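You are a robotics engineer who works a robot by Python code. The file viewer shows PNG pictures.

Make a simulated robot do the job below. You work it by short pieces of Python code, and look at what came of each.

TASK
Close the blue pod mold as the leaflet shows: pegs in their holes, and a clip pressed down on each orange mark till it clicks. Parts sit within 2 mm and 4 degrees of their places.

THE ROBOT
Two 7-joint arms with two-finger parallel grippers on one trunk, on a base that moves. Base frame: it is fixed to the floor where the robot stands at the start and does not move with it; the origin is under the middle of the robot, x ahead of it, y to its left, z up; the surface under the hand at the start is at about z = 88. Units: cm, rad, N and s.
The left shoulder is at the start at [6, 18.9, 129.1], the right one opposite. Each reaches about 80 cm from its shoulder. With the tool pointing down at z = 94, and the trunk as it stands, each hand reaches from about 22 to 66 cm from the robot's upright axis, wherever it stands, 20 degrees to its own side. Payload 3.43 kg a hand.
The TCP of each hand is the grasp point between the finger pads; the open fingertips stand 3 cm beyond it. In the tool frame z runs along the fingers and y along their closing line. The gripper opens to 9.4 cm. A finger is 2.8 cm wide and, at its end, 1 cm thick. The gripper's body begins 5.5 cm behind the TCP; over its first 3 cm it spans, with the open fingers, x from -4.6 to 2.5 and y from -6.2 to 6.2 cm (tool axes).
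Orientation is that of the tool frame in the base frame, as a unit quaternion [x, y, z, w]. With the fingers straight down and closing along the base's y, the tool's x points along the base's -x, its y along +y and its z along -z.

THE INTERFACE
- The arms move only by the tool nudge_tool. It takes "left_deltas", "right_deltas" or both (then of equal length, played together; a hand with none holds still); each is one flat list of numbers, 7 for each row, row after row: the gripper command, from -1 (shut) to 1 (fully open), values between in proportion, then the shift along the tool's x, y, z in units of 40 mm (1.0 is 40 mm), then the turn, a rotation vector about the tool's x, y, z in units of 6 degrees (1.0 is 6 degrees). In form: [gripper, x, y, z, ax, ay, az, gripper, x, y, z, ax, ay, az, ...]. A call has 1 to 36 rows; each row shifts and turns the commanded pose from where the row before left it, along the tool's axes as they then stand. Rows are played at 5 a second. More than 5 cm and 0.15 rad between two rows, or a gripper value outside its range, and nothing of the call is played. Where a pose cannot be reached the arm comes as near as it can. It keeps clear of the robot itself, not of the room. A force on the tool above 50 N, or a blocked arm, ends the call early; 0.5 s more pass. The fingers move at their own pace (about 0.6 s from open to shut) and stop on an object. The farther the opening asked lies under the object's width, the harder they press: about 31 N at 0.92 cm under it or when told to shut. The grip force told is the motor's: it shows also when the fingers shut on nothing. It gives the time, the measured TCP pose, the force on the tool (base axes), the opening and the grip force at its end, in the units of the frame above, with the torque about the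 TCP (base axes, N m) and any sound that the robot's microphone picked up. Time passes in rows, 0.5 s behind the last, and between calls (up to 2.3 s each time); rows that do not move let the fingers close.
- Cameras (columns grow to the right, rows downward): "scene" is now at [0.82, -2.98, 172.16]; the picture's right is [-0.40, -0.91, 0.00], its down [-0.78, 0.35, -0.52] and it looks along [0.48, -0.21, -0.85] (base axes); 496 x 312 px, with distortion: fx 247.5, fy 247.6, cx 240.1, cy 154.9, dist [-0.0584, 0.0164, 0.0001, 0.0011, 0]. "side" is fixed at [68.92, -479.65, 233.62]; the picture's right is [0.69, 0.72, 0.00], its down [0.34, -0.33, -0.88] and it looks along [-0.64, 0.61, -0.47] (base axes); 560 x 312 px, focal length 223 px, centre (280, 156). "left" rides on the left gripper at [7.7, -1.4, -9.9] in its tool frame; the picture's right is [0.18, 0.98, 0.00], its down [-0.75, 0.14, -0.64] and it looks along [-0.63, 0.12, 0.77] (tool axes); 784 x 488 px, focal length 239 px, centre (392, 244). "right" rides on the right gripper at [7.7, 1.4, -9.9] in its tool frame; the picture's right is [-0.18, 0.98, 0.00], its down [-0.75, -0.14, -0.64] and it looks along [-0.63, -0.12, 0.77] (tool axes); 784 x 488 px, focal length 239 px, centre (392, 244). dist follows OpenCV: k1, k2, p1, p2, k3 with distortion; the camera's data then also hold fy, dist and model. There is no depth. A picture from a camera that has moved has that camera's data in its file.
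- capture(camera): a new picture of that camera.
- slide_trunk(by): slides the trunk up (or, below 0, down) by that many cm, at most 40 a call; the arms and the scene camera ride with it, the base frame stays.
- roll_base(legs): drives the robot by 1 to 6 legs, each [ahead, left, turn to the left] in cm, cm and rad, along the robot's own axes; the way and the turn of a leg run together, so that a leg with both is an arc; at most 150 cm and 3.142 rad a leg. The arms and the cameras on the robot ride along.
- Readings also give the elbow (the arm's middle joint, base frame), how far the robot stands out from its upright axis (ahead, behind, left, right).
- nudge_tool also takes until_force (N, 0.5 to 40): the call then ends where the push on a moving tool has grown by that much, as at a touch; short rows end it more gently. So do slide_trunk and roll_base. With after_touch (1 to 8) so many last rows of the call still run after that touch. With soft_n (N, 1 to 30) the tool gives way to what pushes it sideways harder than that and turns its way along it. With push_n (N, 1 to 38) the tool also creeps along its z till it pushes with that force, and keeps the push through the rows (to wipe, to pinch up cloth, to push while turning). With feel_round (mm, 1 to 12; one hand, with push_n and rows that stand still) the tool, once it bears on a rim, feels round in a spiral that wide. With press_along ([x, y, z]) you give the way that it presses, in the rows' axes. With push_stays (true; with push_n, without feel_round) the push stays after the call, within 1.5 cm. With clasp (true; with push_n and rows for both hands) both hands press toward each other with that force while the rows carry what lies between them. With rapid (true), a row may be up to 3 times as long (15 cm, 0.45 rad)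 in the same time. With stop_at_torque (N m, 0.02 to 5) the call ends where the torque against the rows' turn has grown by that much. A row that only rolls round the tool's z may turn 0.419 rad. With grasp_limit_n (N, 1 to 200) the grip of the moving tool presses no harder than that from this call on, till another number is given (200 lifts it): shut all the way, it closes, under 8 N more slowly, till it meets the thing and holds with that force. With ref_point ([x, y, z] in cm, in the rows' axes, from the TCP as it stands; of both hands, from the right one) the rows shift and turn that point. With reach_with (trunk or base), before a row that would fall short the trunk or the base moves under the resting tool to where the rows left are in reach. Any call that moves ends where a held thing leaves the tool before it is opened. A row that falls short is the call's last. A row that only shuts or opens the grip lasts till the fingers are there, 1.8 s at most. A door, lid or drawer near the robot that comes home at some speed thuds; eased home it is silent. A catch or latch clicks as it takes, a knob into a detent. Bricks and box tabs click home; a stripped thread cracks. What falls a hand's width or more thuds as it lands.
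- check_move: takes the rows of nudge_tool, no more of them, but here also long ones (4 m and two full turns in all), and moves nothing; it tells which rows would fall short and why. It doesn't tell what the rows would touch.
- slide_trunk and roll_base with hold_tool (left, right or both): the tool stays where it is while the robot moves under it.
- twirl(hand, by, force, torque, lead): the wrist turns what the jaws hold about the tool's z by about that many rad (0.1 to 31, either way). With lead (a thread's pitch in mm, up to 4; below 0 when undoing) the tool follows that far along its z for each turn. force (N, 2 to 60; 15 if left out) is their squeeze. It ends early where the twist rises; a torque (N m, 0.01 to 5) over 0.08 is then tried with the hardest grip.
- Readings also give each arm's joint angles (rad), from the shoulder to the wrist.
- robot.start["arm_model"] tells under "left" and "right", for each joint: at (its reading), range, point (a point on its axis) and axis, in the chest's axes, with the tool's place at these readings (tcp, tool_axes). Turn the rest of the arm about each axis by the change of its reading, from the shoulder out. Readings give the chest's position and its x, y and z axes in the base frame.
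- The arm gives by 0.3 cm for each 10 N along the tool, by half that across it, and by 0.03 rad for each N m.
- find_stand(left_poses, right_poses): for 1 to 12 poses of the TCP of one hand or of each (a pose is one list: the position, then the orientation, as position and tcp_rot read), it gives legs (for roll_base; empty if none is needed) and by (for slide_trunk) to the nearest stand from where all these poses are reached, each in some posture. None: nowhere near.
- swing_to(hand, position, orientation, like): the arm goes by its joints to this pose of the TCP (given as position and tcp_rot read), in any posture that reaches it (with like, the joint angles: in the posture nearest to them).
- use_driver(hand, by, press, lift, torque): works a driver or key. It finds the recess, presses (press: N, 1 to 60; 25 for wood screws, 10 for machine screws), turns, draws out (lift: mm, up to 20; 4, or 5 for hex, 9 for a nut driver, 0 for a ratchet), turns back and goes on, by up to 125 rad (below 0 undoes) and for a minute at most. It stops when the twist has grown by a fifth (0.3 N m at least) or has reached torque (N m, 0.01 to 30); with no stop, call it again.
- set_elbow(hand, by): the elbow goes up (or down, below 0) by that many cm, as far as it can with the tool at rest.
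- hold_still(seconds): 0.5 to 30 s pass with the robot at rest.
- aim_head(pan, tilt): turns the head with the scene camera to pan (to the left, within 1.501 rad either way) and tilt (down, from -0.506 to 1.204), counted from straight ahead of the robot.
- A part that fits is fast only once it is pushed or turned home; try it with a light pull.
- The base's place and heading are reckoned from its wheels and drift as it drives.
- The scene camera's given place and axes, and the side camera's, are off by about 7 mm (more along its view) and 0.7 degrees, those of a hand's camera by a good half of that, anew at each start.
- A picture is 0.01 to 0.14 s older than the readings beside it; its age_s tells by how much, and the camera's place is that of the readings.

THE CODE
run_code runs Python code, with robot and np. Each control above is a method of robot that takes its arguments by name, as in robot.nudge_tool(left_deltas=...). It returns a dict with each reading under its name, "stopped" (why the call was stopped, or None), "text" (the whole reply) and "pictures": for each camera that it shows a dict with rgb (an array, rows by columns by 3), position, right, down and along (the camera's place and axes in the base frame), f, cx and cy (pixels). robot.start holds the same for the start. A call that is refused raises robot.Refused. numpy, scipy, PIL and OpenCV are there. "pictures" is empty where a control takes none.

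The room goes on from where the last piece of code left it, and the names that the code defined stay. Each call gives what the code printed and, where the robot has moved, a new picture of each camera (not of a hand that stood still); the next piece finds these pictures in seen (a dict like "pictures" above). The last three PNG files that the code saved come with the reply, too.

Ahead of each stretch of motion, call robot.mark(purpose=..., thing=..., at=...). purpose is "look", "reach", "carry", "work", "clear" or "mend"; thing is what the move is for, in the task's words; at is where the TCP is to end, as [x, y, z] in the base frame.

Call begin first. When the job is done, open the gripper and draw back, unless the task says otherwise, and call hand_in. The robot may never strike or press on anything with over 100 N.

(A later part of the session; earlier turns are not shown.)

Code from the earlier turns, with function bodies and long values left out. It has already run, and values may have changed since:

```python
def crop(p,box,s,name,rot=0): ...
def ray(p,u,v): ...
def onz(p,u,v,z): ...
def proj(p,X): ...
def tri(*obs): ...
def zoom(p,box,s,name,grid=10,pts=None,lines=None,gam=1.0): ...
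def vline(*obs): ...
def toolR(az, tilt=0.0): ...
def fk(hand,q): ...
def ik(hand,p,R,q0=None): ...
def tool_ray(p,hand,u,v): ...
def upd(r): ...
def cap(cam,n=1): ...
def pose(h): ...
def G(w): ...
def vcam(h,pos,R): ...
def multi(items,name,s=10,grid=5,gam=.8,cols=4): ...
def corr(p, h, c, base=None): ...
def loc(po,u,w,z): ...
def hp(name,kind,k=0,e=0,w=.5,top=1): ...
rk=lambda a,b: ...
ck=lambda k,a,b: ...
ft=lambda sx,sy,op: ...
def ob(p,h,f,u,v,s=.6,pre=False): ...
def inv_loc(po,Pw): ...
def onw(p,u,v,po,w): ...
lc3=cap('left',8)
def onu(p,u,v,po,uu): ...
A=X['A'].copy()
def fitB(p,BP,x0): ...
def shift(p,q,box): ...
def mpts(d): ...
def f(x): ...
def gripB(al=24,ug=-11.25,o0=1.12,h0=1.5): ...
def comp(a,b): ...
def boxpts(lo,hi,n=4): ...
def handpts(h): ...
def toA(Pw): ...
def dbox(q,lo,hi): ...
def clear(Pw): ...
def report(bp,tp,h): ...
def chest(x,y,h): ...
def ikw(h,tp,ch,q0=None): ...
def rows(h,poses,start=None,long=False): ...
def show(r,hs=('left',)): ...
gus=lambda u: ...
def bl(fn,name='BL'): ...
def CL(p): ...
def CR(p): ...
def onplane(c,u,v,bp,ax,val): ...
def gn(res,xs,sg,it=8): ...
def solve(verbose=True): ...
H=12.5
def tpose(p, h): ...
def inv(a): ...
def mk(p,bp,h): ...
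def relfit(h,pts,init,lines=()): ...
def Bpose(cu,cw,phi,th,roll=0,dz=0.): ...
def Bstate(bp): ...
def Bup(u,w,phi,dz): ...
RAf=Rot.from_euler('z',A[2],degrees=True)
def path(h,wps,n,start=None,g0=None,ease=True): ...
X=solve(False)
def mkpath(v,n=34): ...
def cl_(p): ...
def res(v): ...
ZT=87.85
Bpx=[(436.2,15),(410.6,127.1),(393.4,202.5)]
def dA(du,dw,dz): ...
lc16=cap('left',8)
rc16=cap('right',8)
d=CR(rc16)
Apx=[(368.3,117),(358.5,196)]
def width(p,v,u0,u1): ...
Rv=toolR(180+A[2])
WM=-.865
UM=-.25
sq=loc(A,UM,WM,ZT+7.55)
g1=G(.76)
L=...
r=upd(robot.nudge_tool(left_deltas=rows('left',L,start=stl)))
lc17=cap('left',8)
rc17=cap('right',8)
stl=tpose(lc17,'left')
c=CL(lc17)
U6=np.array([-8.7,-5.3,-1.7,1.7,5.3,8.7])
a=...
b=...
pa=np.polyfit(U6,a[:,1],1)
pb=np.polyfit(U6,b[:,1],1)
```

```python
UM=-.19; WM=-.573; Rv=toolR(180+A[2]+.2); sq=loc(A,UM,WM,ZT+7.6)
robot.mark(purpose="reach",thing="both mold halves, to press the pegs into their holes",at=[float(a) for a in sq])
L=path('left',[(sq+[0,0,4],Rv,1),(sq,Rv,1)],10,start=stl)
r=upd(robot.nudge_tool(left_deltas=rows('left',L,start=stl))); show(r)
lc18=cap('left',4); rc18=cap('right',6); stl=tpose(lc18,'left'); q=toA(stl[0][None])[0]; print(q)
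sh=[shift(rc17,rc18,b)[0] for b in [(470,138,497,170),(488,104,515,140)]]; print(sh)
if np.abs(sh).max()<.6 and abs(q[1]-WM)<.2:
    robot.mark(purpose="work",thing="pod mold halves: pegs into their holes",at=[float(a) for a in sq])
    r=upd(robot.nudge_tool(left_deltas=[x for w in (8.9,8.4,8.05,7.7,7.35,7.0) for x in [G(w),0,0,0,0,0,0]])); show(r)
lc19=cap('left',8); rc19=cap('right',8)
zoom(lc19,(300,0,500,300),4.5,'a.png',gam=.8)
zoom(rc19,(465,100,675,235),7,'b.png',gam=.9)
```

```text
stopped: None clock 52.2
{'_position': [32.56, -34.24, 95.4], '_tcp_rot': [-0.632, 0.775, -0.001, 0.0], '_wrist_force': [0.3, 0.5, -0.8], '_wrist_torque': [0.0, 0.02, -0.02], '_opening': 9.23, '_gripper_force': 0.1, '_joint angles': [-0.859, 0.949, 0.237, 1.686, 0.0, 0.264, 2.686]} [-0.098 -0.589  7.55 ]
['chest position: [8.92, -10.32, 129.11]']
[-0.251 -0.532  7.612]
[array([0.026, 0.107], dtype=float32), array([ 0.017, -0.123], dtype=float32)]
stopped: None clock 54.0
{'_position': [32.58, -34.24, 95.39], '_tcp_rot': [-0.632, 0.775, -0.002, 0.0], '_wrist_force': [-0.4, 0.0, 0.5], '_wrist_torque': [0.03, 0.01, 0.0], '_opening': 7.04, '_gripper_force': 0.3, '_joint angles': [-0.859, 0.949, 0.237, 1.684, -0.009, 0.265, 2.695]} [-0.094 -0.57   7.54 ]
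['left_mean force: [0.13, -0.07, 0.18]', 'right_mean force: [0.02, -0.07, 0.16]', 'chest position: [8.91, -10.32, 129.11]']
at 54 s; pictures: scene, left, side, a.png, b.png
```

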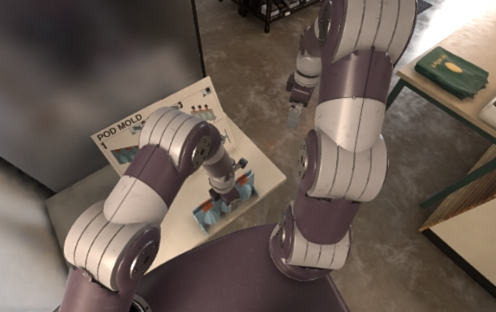

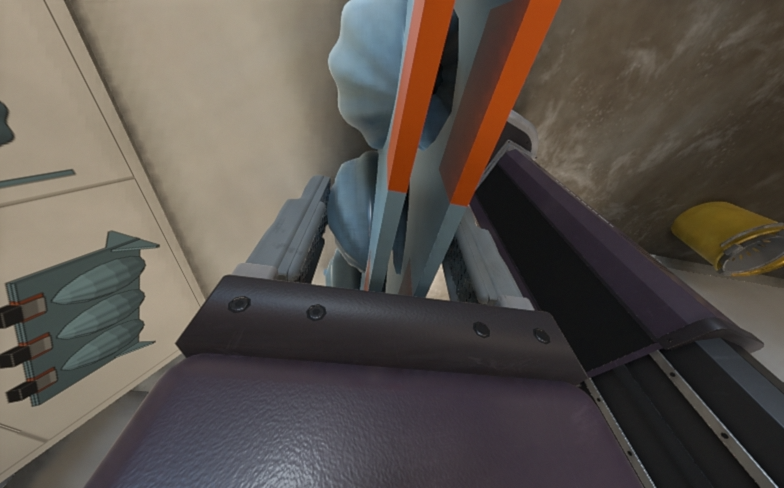

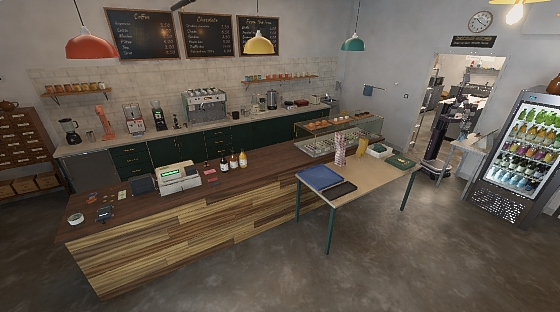

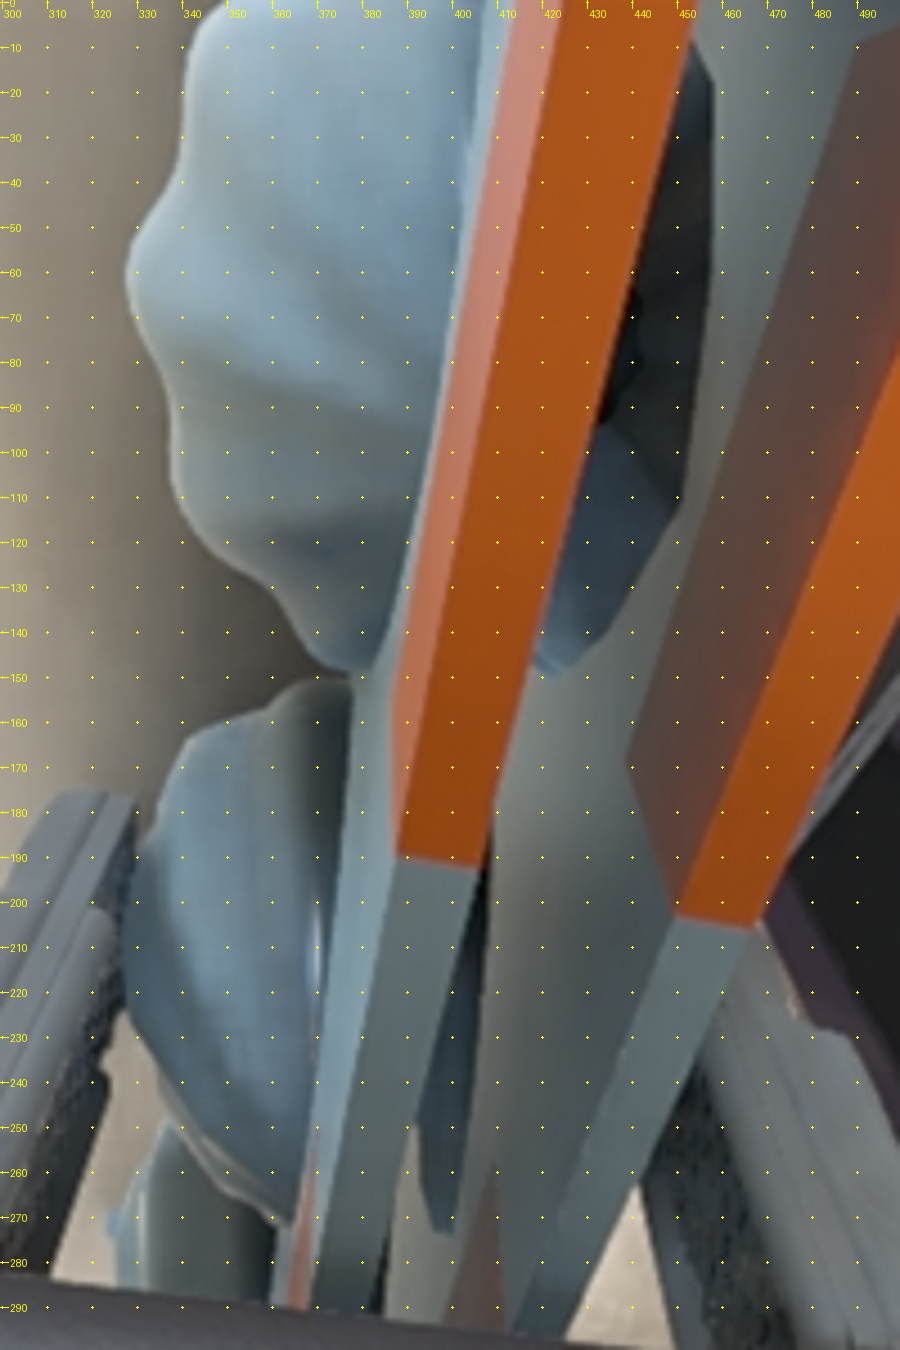

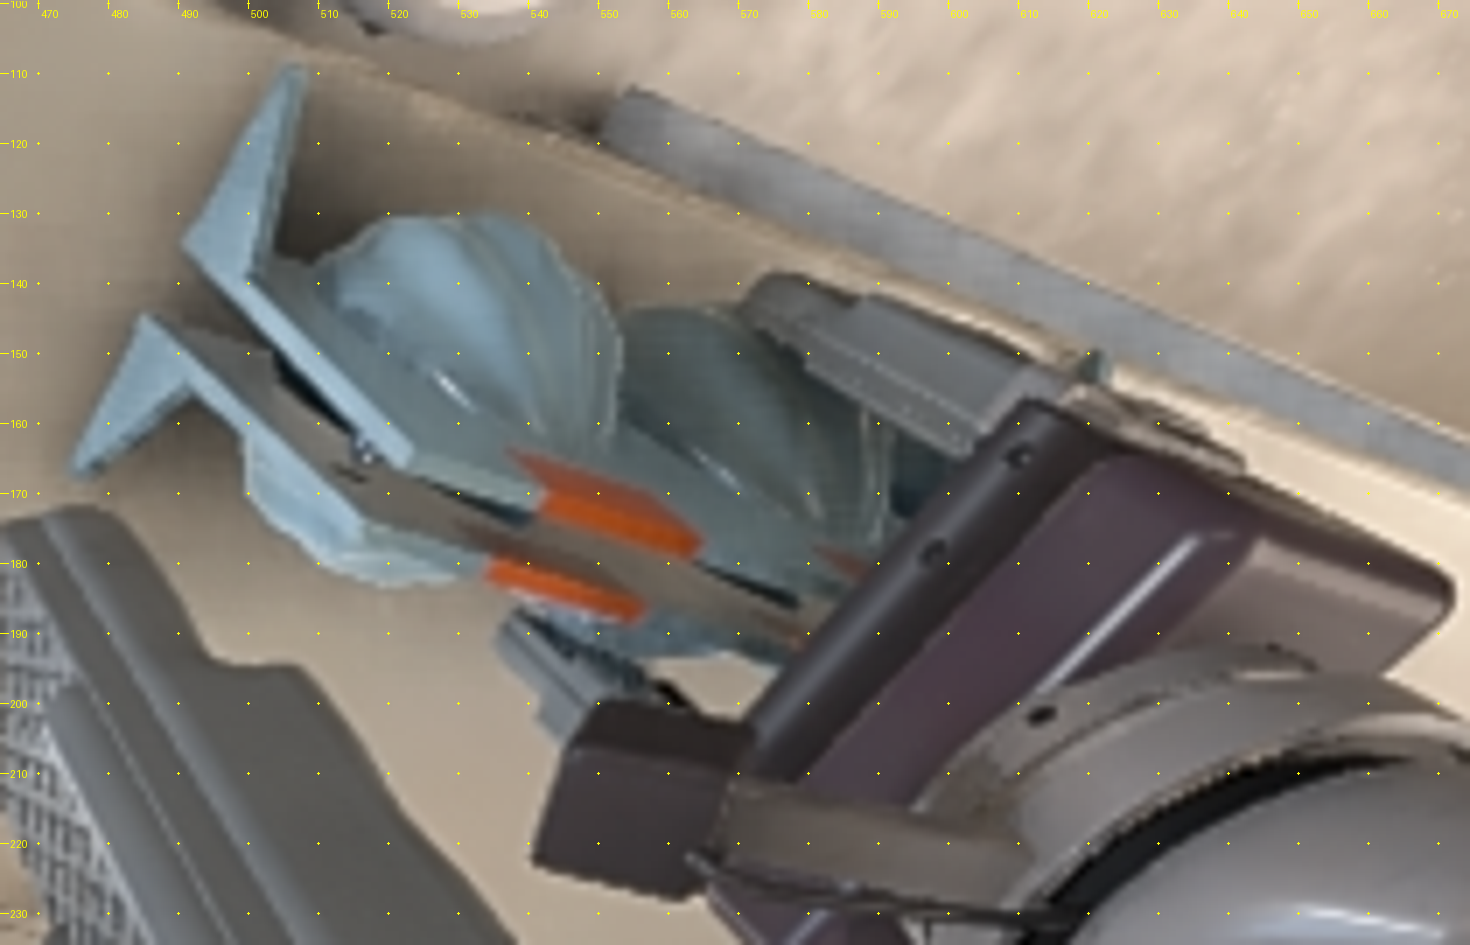

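```python
c=CL(lc19); print(toA(np.array([onz(c,*q,ZT+H) for q in [(396.8,191),(458.5,204.3)]])))
r=upd(robot.nudge_tool(left_deltas=[x for w in (6.65,6.3,5.95) for x in [G(w),0,0,0,0,0,0]])); show(r)
lc20=cap('left',8); rc20=cap('right',8)
zoom(lc20,(300,0,500,300),4.5,'a.png',gam=.8)
zoom(rc20,(465,100,675,235),7,'b.png',gam=.9)
```

```text
[[-5.494  0.162 12.5  ]
 [-5.436 -1.335 12.5  ]]
stopped: None clock 54.8
{'_position': [32.58, -34.26, 95.44], '_tcp_rot': [-0.632, 0.775, 0.0, 0.001], '_wrist_force': [0.6, -0.6, 0.2], '_wrist_torque': [-0.04, -0.02, -0.02], '_opening': 5.95, '_gripper_force': 0.3, '_joint angles': [-0.86, 0.949, 0.236, 1.682, -0.009, 0.271, 2.697]} [-0.113 -0.566  7.59 ]
['left_mean force: [0.15, -0.13, 0.09]', 'right_mean force: [-0.15, 0.12, -0.22]', 'chest position: [8.92, -10.32, 129.11]']
at 55 s; pictures: scene, left, side, a.png, b.png
```

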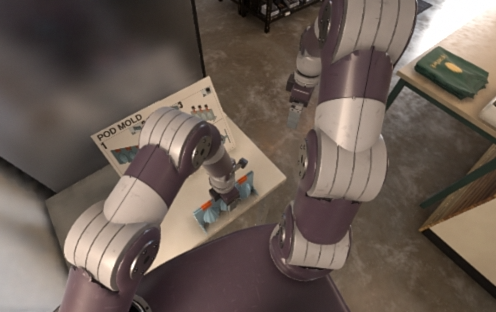

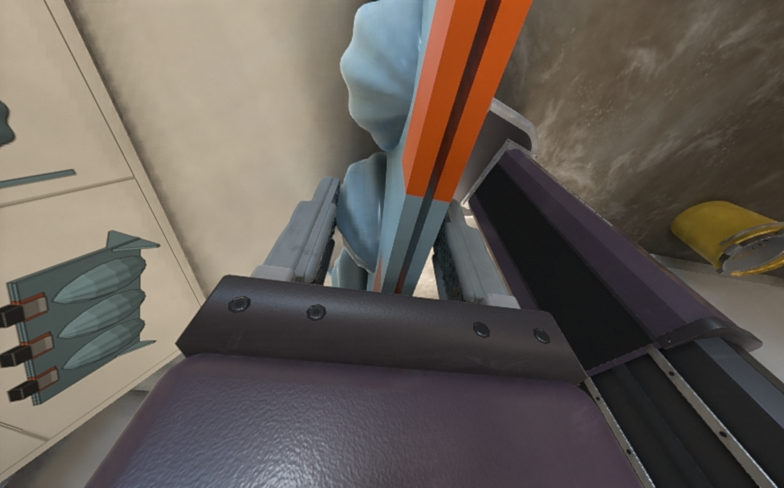

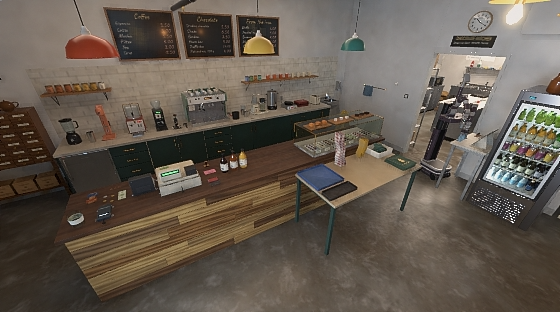

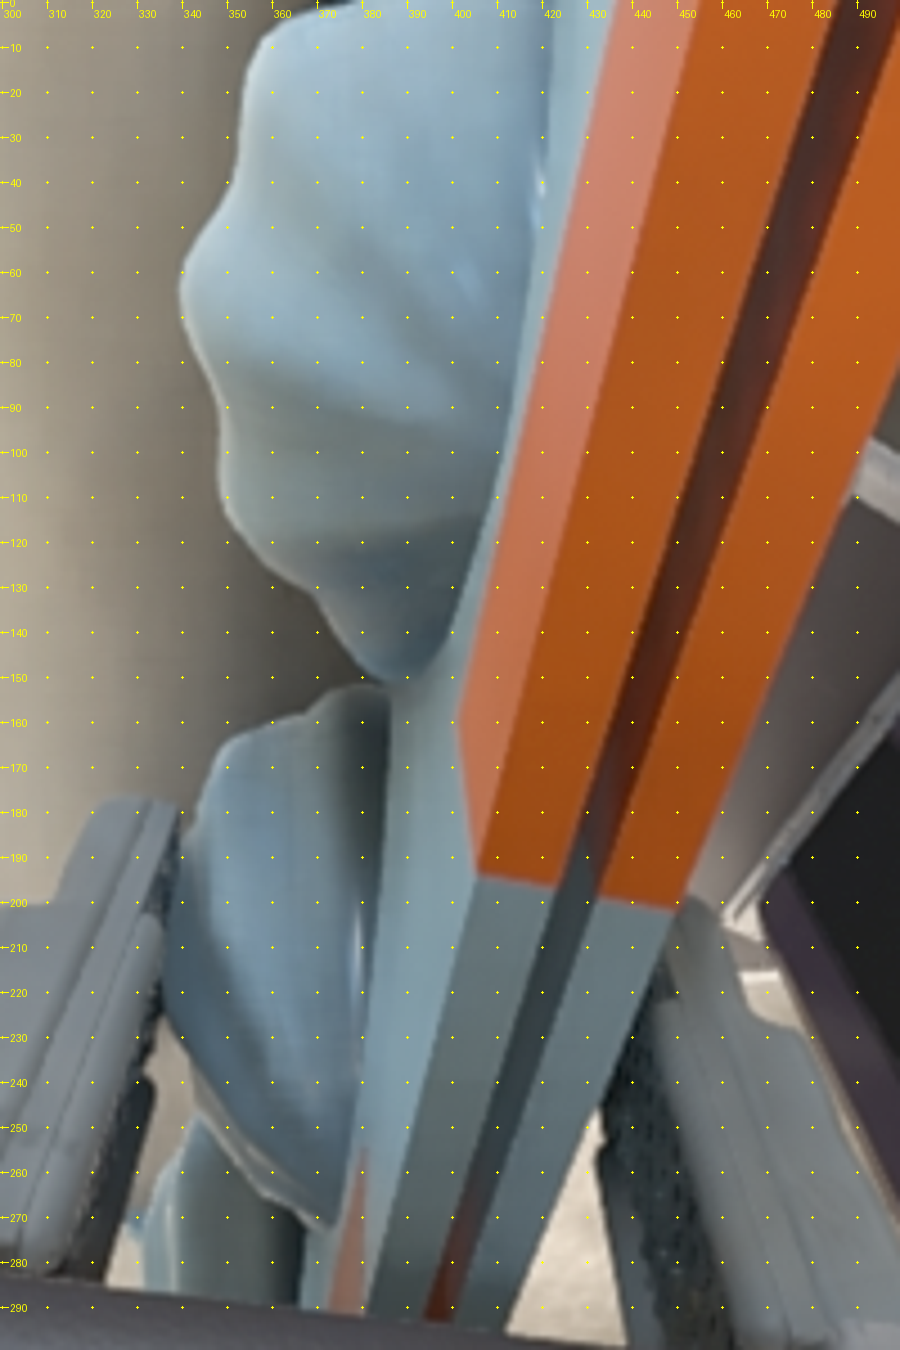

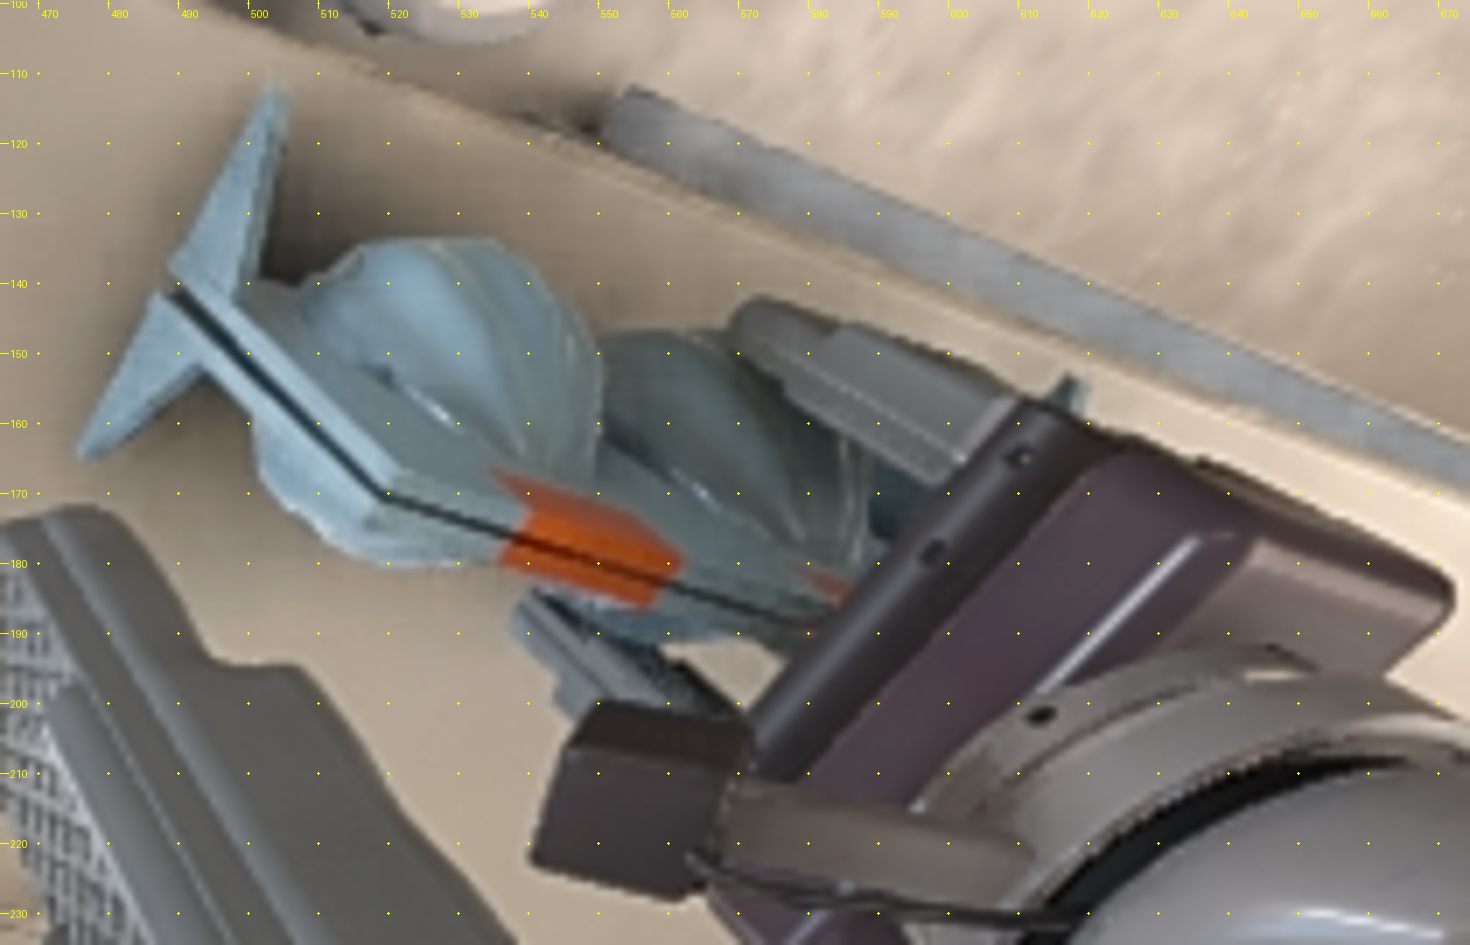

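```python
r=upd(robot.nudge_tool(left_deltas=[x for w in (5.6,5.2,4.7) for x in [G(w),0,0,0,0,0,0]])); show(r)
lc21=cap('left',8); rc21=cap('right',8)
zoom(lc21,(300,0,540,300),4,'a.png',gam=.8)
zoom(rc21,(465,100,675,235),7,'b.png',gam=.9)
```

```text
stopped: None clock 60.5
{'_position': [32.59, -34.16, 95.33], '_tcp_rot': [-0.631, 0.776, -0.001, 0.0], '_wrist_force': [-0.5, -0.4, -0.9], '_wrist_torque': [0.01, 0.04, -0.03], '_opening': 5.51, '_gripper_force': 24.1, '_joint angles': [-0.859, 0.948, 0.239, 1.686, -0.002, 0.264, 2.688]} [-0.013 -0.576  7.48 ]
['left_mean force: [-0.04, 0.16, -0.5]', 'right_mean force: [-0.1, 0.04, -0.06]', 'chest position: [8.92, -10.32, 129.11]']
at 70 s; pictures: scene, left, side, a.png, b.png
```

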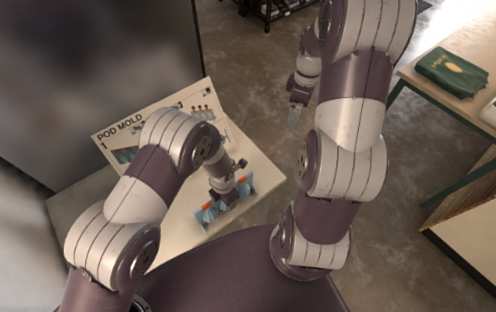

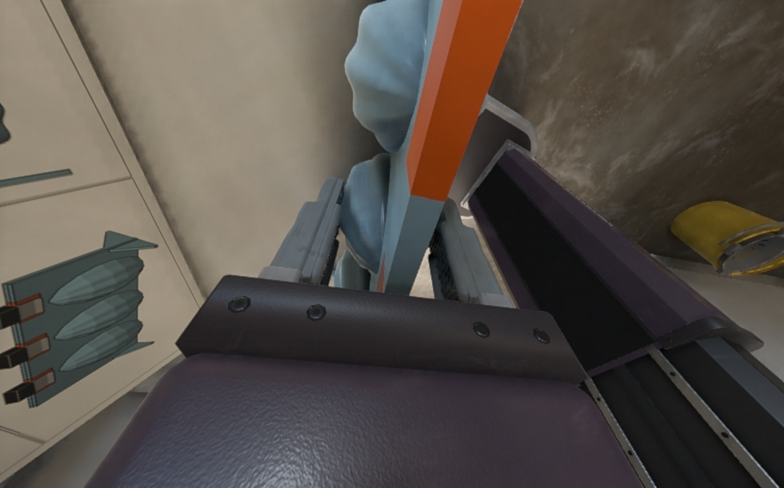

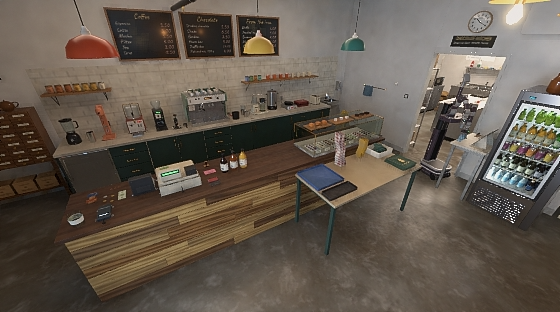

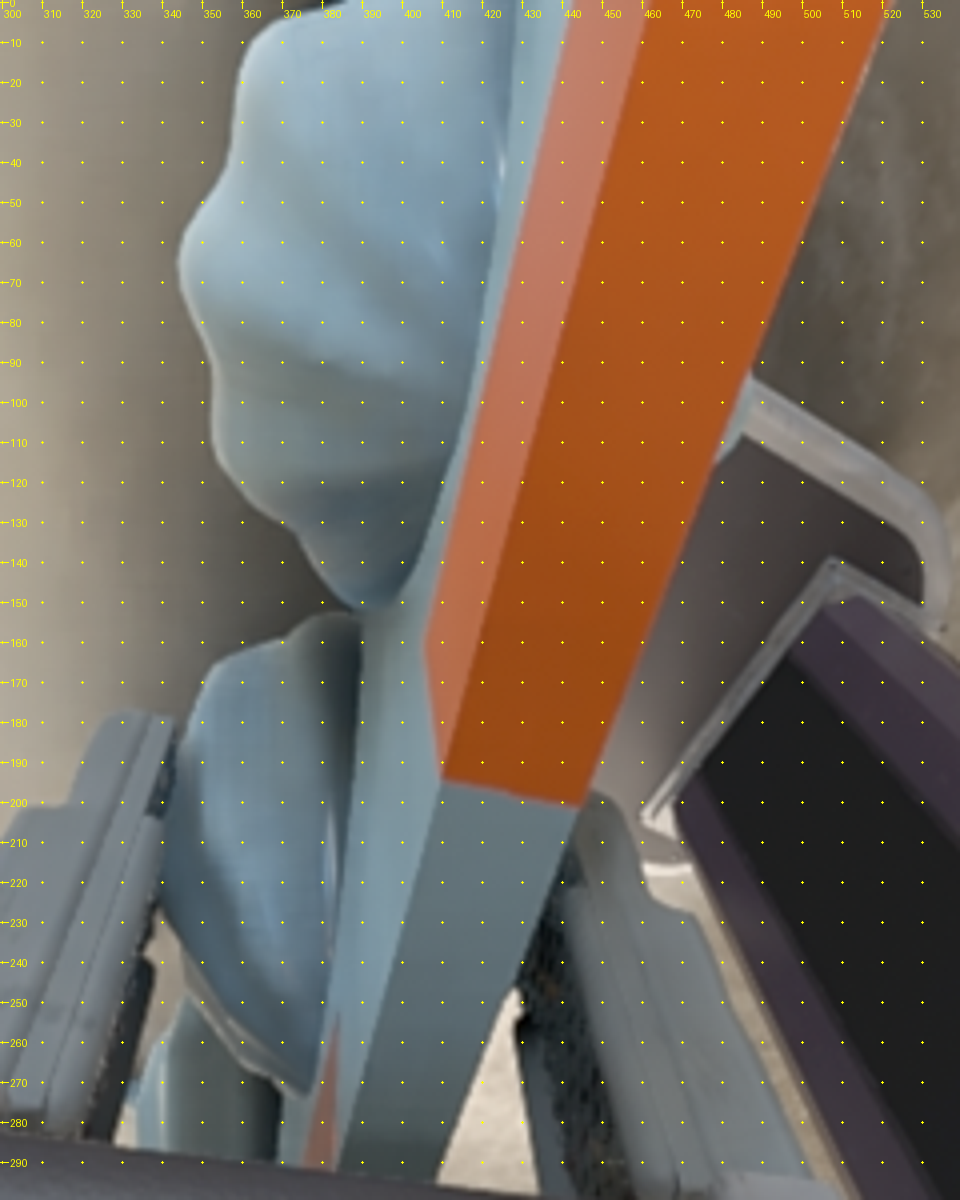

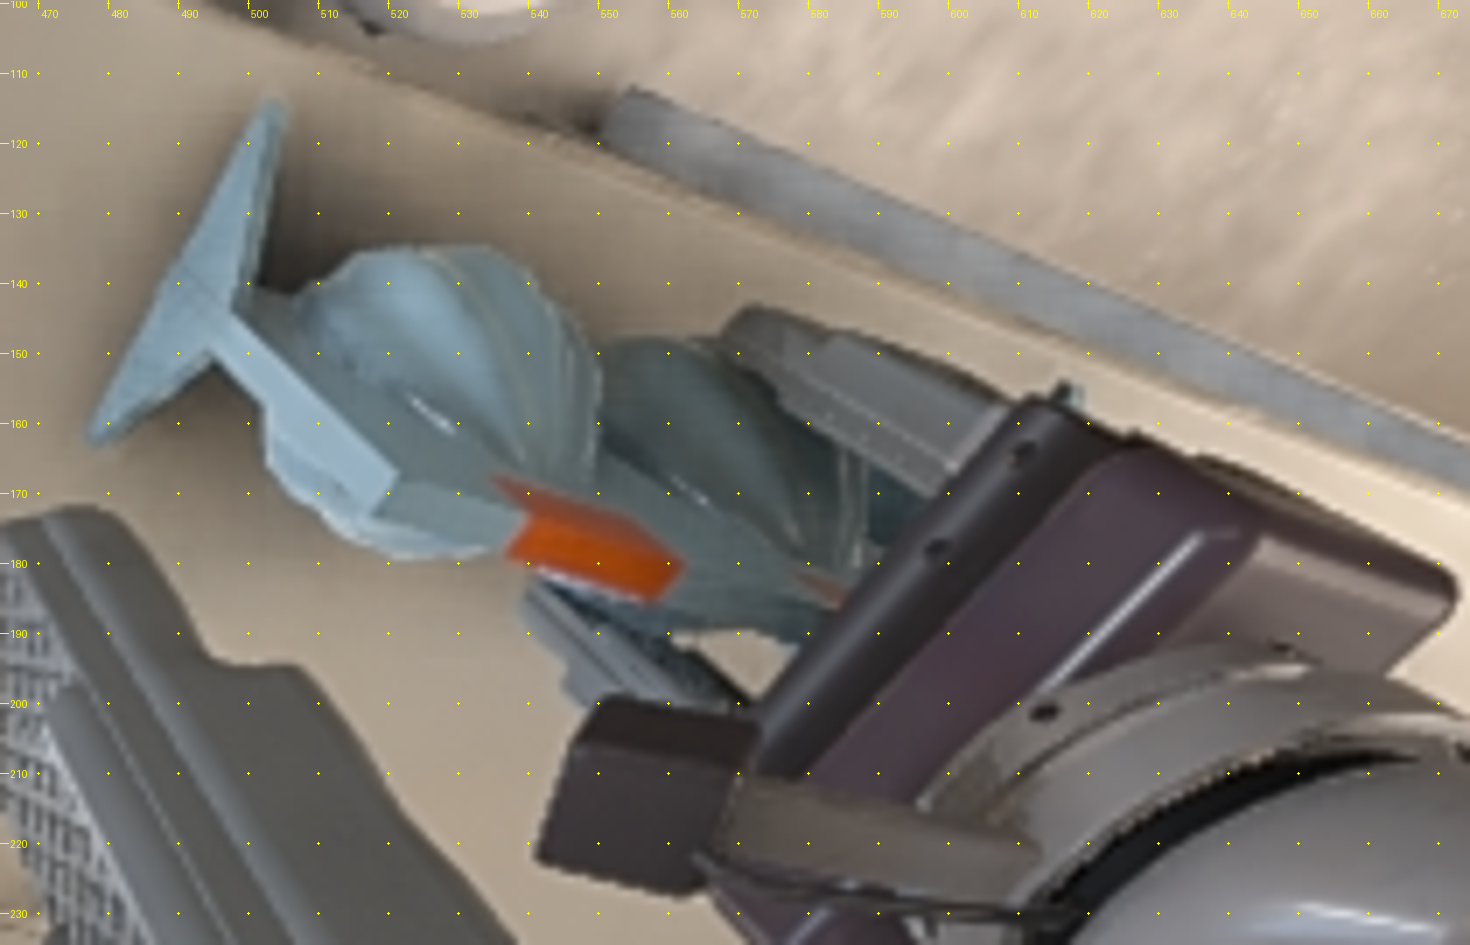

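```python
RK=X['rack'][:3].copy(); CU=X['clip'][3:].copy(); print(RK,CU,X['clip'])
print('clip profile (w,z)',[onu(CL(lc3),*q,RK,CU[1]+1.1)[1:]-[0,ZT] for q in [(748.3,105.5),(725,102.5)]],[onu(CL(lc3),*q,RK,CU[1]+1.08)[1:]-[0,ZT] for q in [(705,100),(694,100.5)]],[onu(CL(lc3),*q,RK,CU[1]-1.08)[1:]-[0,ZT] for q in [(738.5,65.5),(717.8,63.3),(705.3,65)]])
print('rail top',onw(CL(lc3),752,40,RK,.25)-[0,0,ZT])
stl=tpose(lc21,'left'); print('seam',toA(onz(CL(lc21),427.3,197.5,ZT+H)[None]))
Rk=toolR(180+RK[2]); hov=loc(RK,CU[0],0,ZT+10.3)
robot.mark(purpose="clear",thing="closed pod mold",at=[float(a) for a in stl[0]+[0,0,10]])
L=[(*stl,G(6.5)),(*stl,G(8.2))]+path('left',[(stl[0]+dA(.3,0,6),stl[1],G(8.2)),(stl[0]+dA(6,0,10.5),stl[1],G(8.2))],7,start=stl,ease=False)
L2=path('left',[(loc(A,22,3.5,ZT+18),Rk,G(4)),(hov+dA(-1.5,0,2.5),Rk,G(3.2)),(hov,Rk,G(3.2))],15,start=L[-1][:2],g0=G(8.2))
t=robot.check_move(left_deltas=rows('left',L+L2,start=stl))['text']; print(t)
for p in L+L2: print(toA(p[0][None])[0],round((p[2]+1)*4.7,1))
```

```text
[47.747  5.714 77.418] [-5.014 -0.001  4.984] [ 1.098  0.604  4.913 -5.014 -0.001  4.984]
clip profile (w,z) [array([0.579, 4.934]), array([0.7  , 3.597])] [array([0.857, 2.346]), array([1.141, 1.842])] [array([0.376, 3.21 ]), array([0.281, 1.752]), array([0.598, 1.248])]
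rail top [-2.464  0.25   3.277]
seam [[-5.328 -0.612 12.5  ]]
every row is in reach
[ 0.002 -0.623  7.387] 6.5
[ 0.002 -0.623  7.387] 8.2
[ 0.035 -0.623  9.526] 8.2
[ 0.129 -0.623 11.463] 8.2
[ 0.273 -0.623 13.135] 8.2
[ 0.76  -0.623 14.564] 8.2
[ 2.021 -0.623 15.86 ] 8.2
[ 3.844 -0.623 16.982] 8.2
[ 6.002 -0.623 17.887] 8.2
[ 7.166 -0.286 17.909] 7.9
[ 8.795  0.177 17.935] 7.5
[10.808  0.736 17.96 ] 7.0
[13.128  1.359 17.98 ] 6.4
[15.676  2.016 17.993] 5.7
[18.377  2.677 17.999] 5.0
[21.158  3.316 18.   ] 4.2
[24.015  3.95  17.86 ] 3.9
[26.982  4.629 17.235] 3.7
[29.811  5.248 16.249] 3.6
[32.28   5.718 15.071] 3.4
[34.246  5.99  13.86 ] 3.3
[35.657  6.068 12.747] 3.2
[36.554  6.068 11.428] 3.2
[37.1    6.068 10.3  ] 3.2
at 71 s; pictures: scene, side
```

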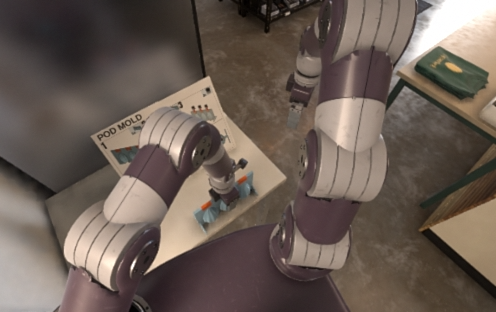

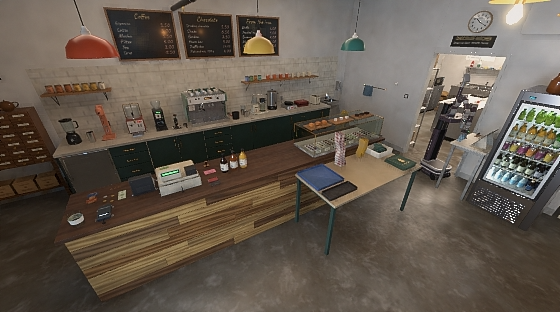

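```python
up=stl[0]+dA(.6,0,9.3)
robot.mark(purpose="clear",thing="closed pod mold",at=[float(a) for a in up])
L=[(*stl,G(8.2))]+path('left',[(up,stl[1],G(8.2))],6,start=stl)
r=upd(robot.nudge_tool(left_deltas=rows('left',L,start=stl))); show(r)
lc22=cap('left',1); stl=tpose(lc22,'left')
if r['stopped'] is None:
    robot.mark(purpose="reach",thing="first clip",at=[float(a) for a in loc(RK,CU[0],0,ZT+6.5)])
    L2=path('left',[(loc(A,8,0,ZT+18),stl[1],G(6.5)),(loc(A,22,3.5,ZT+17.5),Rk,G(4)),(hov+dA(-1.8,0,2.5),Rk,G(3.2)),(hov,Rk,G(3.2))],16,start=stl,g0=G(8.2))
    r=upd(robot.nudge_tool(left_deltas=rows('left',L2,start=stl))); show(r)
lc23=cap('left',3); rc23=cap('right',3)
zoom(lc22,(320,0,480,300),4.8,'a.png',gam=.8)
zoom(rc23,(465,100,675,235),7,'b.png',gam=.9)
zoom(lc23,(335,120,445,290),8,'c.png',gam=.6,pts=proj(CL(lc23),[ck(k,a,b)(X) for k in(0,1,2) for a in(-1,1) for b in(-1,1)]))
```

```text
stopped: None clock 74.0
{'_position': [32.71, -33.7, 104.79], '_tcp_rot': [-0.632, 0.775, -0.002, 0.0], '_wrist_force': [0.7, -0.2, 0.5], '_wrist_torque': [0.01, 0.02, -0.02], '_opening': 8.21, '_gripper_force': 0.1, '_joint angles': [-0.853, 0.695, 0.197, 1.831, 0.0, 0.415, 2.679]} [ 0.462 -0.552 16.94 ]
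['chest position: [8.91, -10.29, 129.11]']
stopped: None clock 77.7
{'_position': [46.73, 0.85, 97.92], '_tcp_rot': [-0.626, 0.78, 0.0, 0.0], '_wrist_force': [-0.6, -0.5, -0.2], '_wrist_torque': [0.02, 0.0, -0.03], '_opening': 3.26, '_gripper_force': 0.1, '_joint angles': [0.326, 0.382, 0.887, 1.922, -0.03, -0.049, 1.515]} [37.143  6.135 10.07 ]
['chest position: [9.08, -10.2, 129.54]']
at 78 s; pictures: scene, left, side, a.png, b.png, c.png
```

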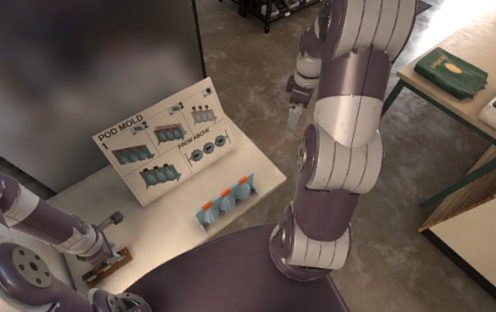

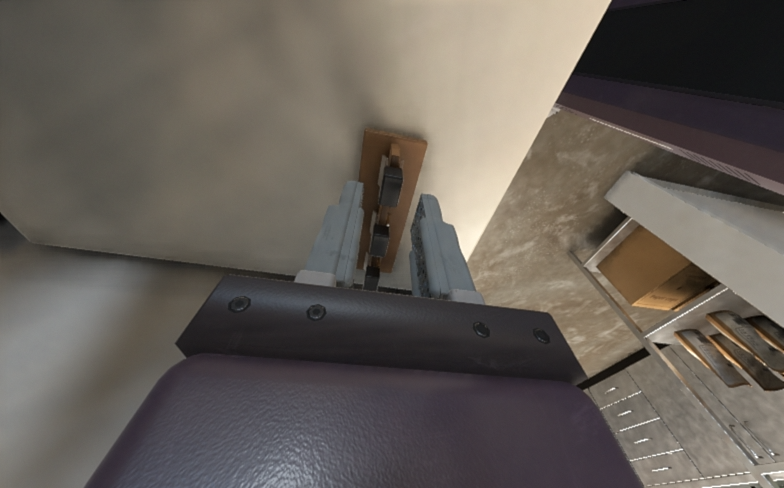

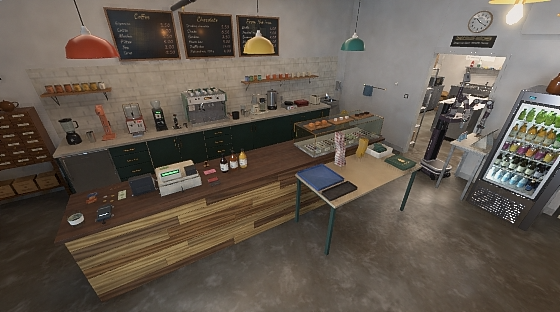

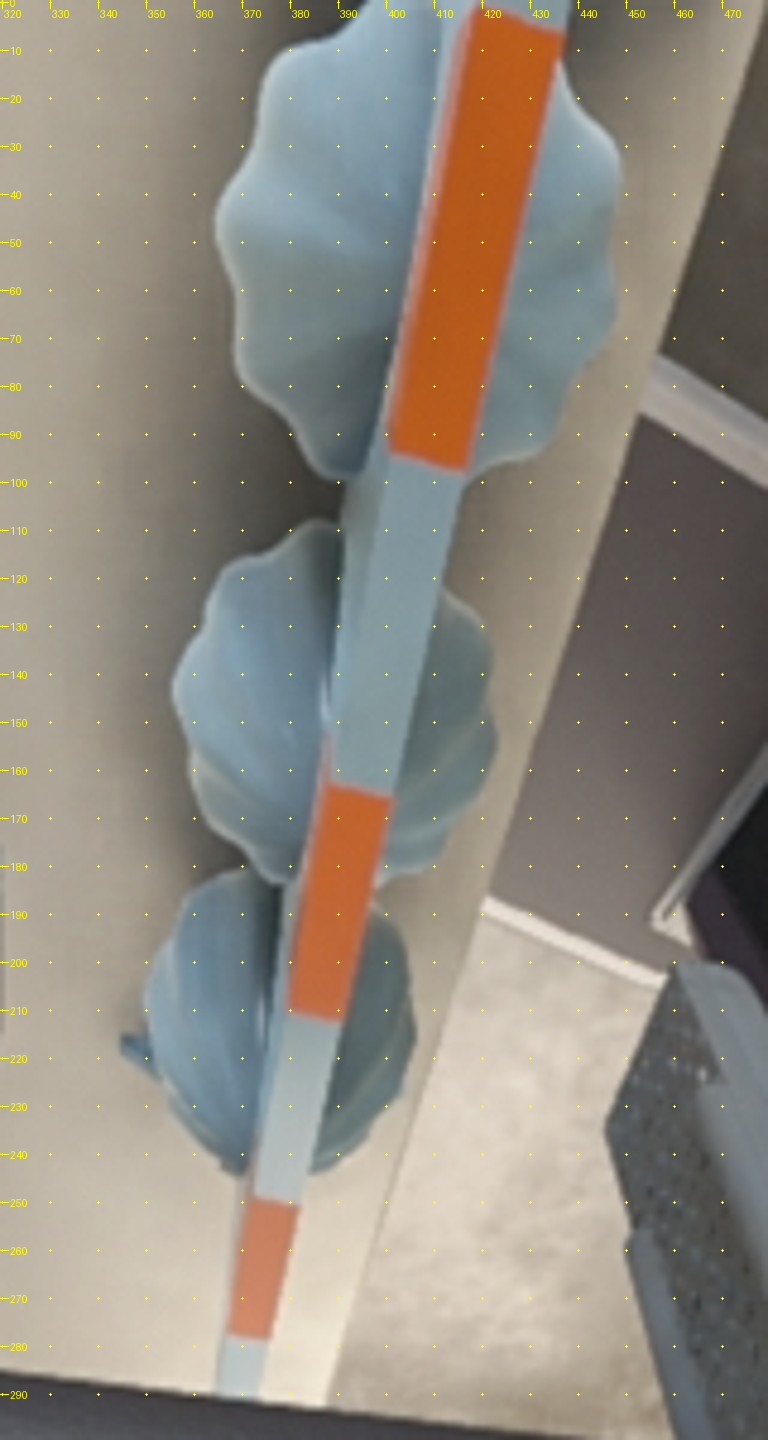

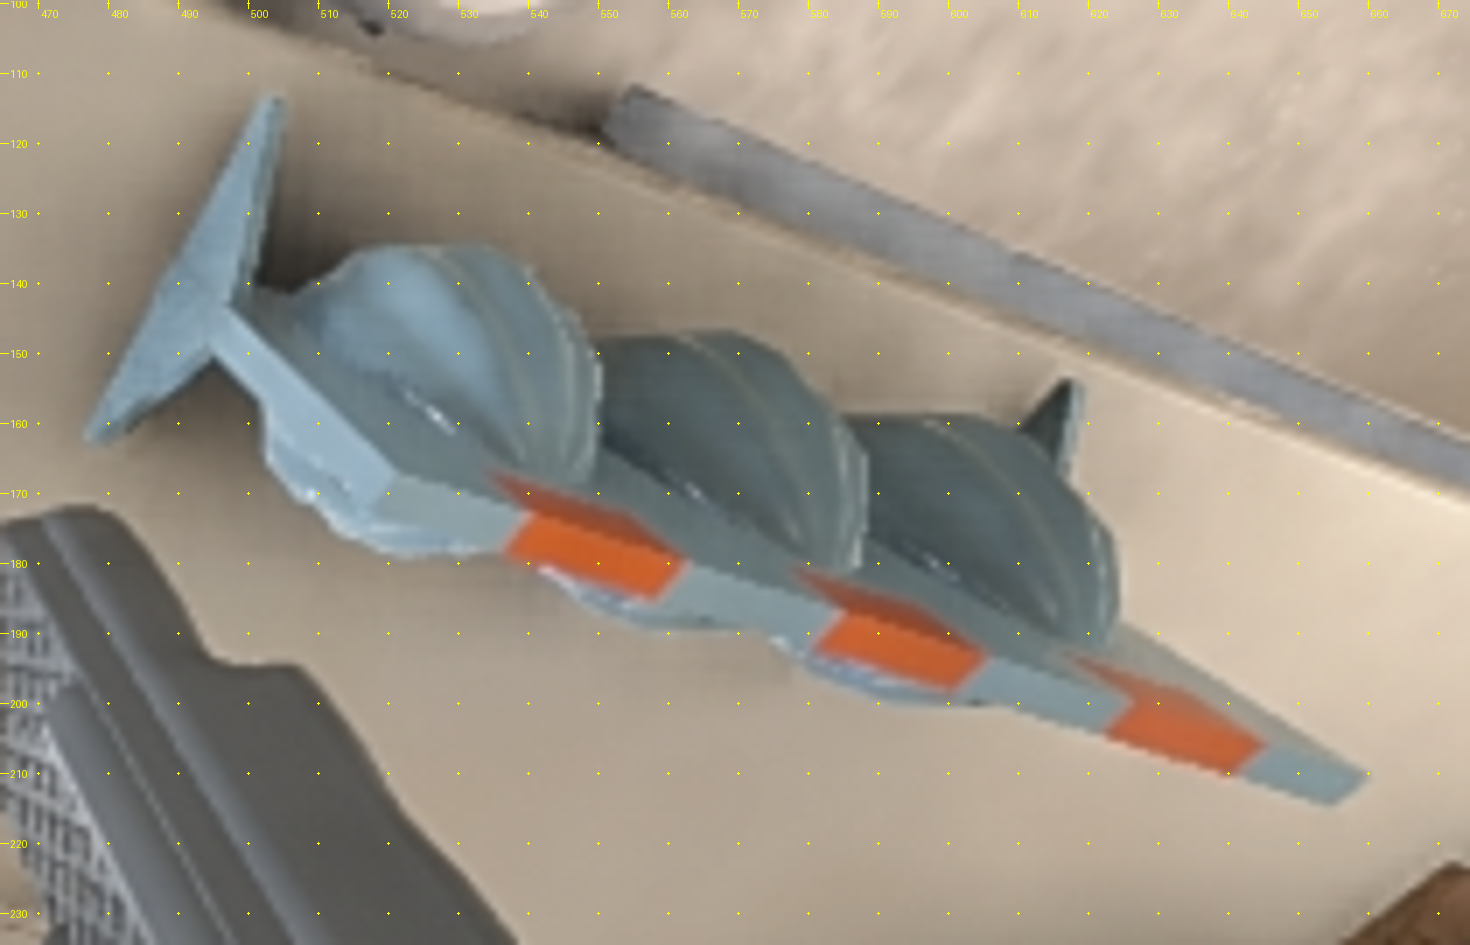

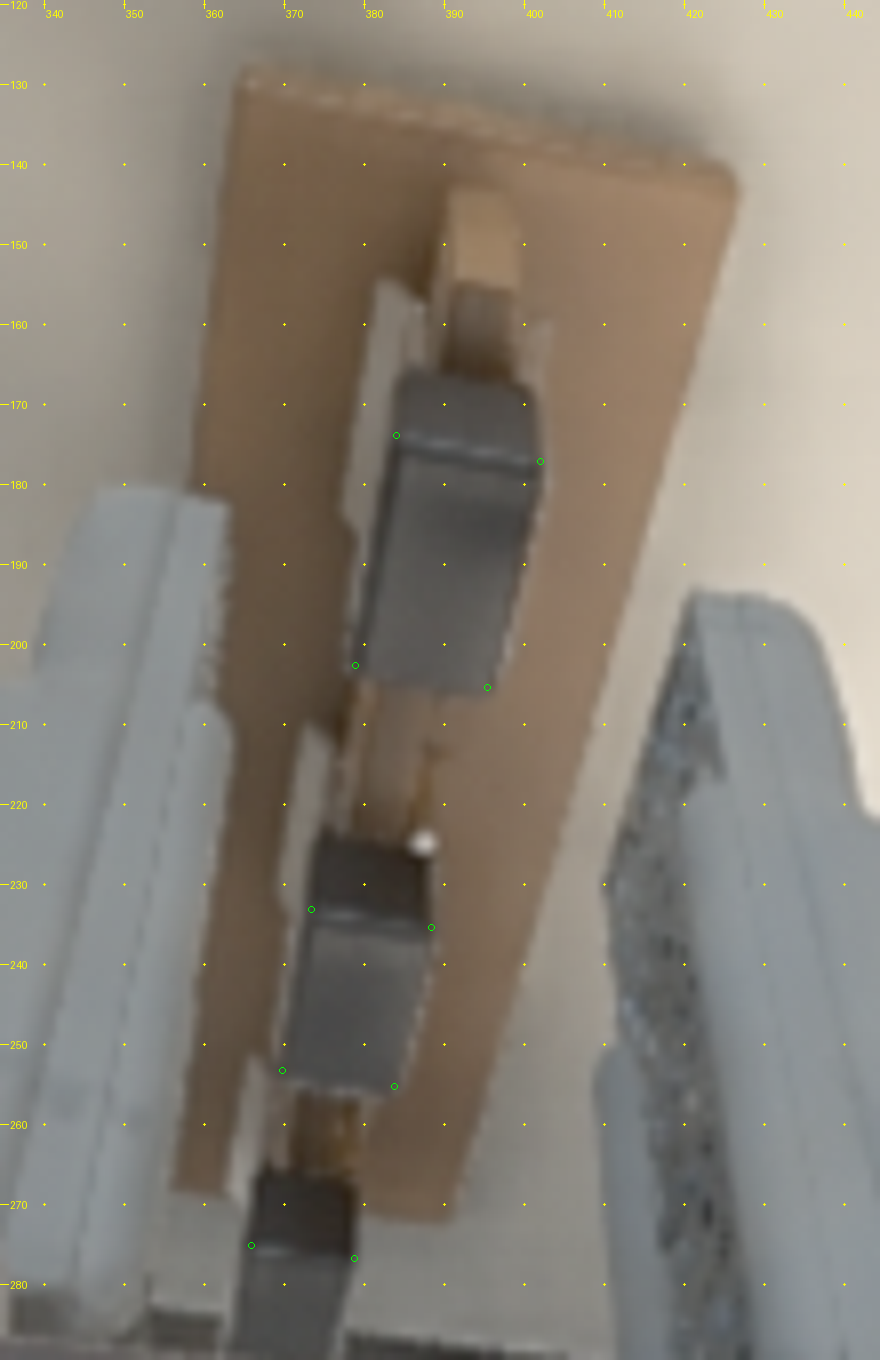

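```python
m=toA(np.array([onz(CL(lc22),*q,ZT+H) for q in [(427.7,3.3),(408.8,96),(394.8,164),(385,211.2),(377.2,249.7),(371.3,277.8)]])); print(m,m[:,0]-U6)
stl=tpose(lc23,'left'); print(inv_loc(RK,stl[0])-[CU[0],0,ZT])
gp=loc(RK,CU[0]+.06,0,ZT+6.45)
L=path('left',[(gp,Rk,G(2.4))],5,start=stl,g0=G(3.2))+[(gp,Rk,G(2.4)),(gp,Rk,-1)]
r=upd(robot.nudge_tool(left_deltas=rows('left',L,start=stl))); show(r)
lc24=cap('left',2); stl=tpose(lc24,'left'); print(inv_loc(RK,stl[0])-[CU[0],0,ZT],np.degrees(RAf.inv().apply((stl[1]*Rk.inv()).as_rotvec())))
zoom(lc24,(345,130,445,250),10,'c.png',gam=.6,pts=proj(CL(lc24),[ck(k,a,b)(X) for k in(0,) for a in(-1,1) for b in(-1,1)]))
```

```text
[[-8.781 -0.735 12.5  ]
 [-5.369 -0.739 12.5  ]
 [-1.76  -0.736 12.5  ]
 [ 1.654 -0.727 12.5  ]
 [ 5.292 -0.733 12.5  ]
 [ 8.656 -0.721 12.5  ]] [-0.081 -0.069 -0.06  -0.046 -0.008 -0.044]
[ 0.063  0.095 10.099]
stopped: None clock 79.6
{'_position': [46.66, 0.87, 94.28], '_tcp_rot': [-0.626, 0.78, -0.002, -0.001], '_wrist_force': [0.5, -0.8, -0.5], '_wrist_torque': [-0.02, -0.01, -0.02], '_opening': 1.29, '_gripper_force': 30.9, '_joint angles': [0.328, 0.501, 0.934, 1.824, -0.04, -0.12, 1.522]} [37.148  6.063  6.43 ]
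['left_mean force: [0.04, 0.11, -0.24]', 'right_mean force: [-0.35, -0.3, 0.28]', 'chest position: [9.09, -10.18, 129.54]']
[-0.022 -0.077  6.437] [-0.257  0.127  0.145]
at 80 s; pictures: scene, left, side, c.png
```

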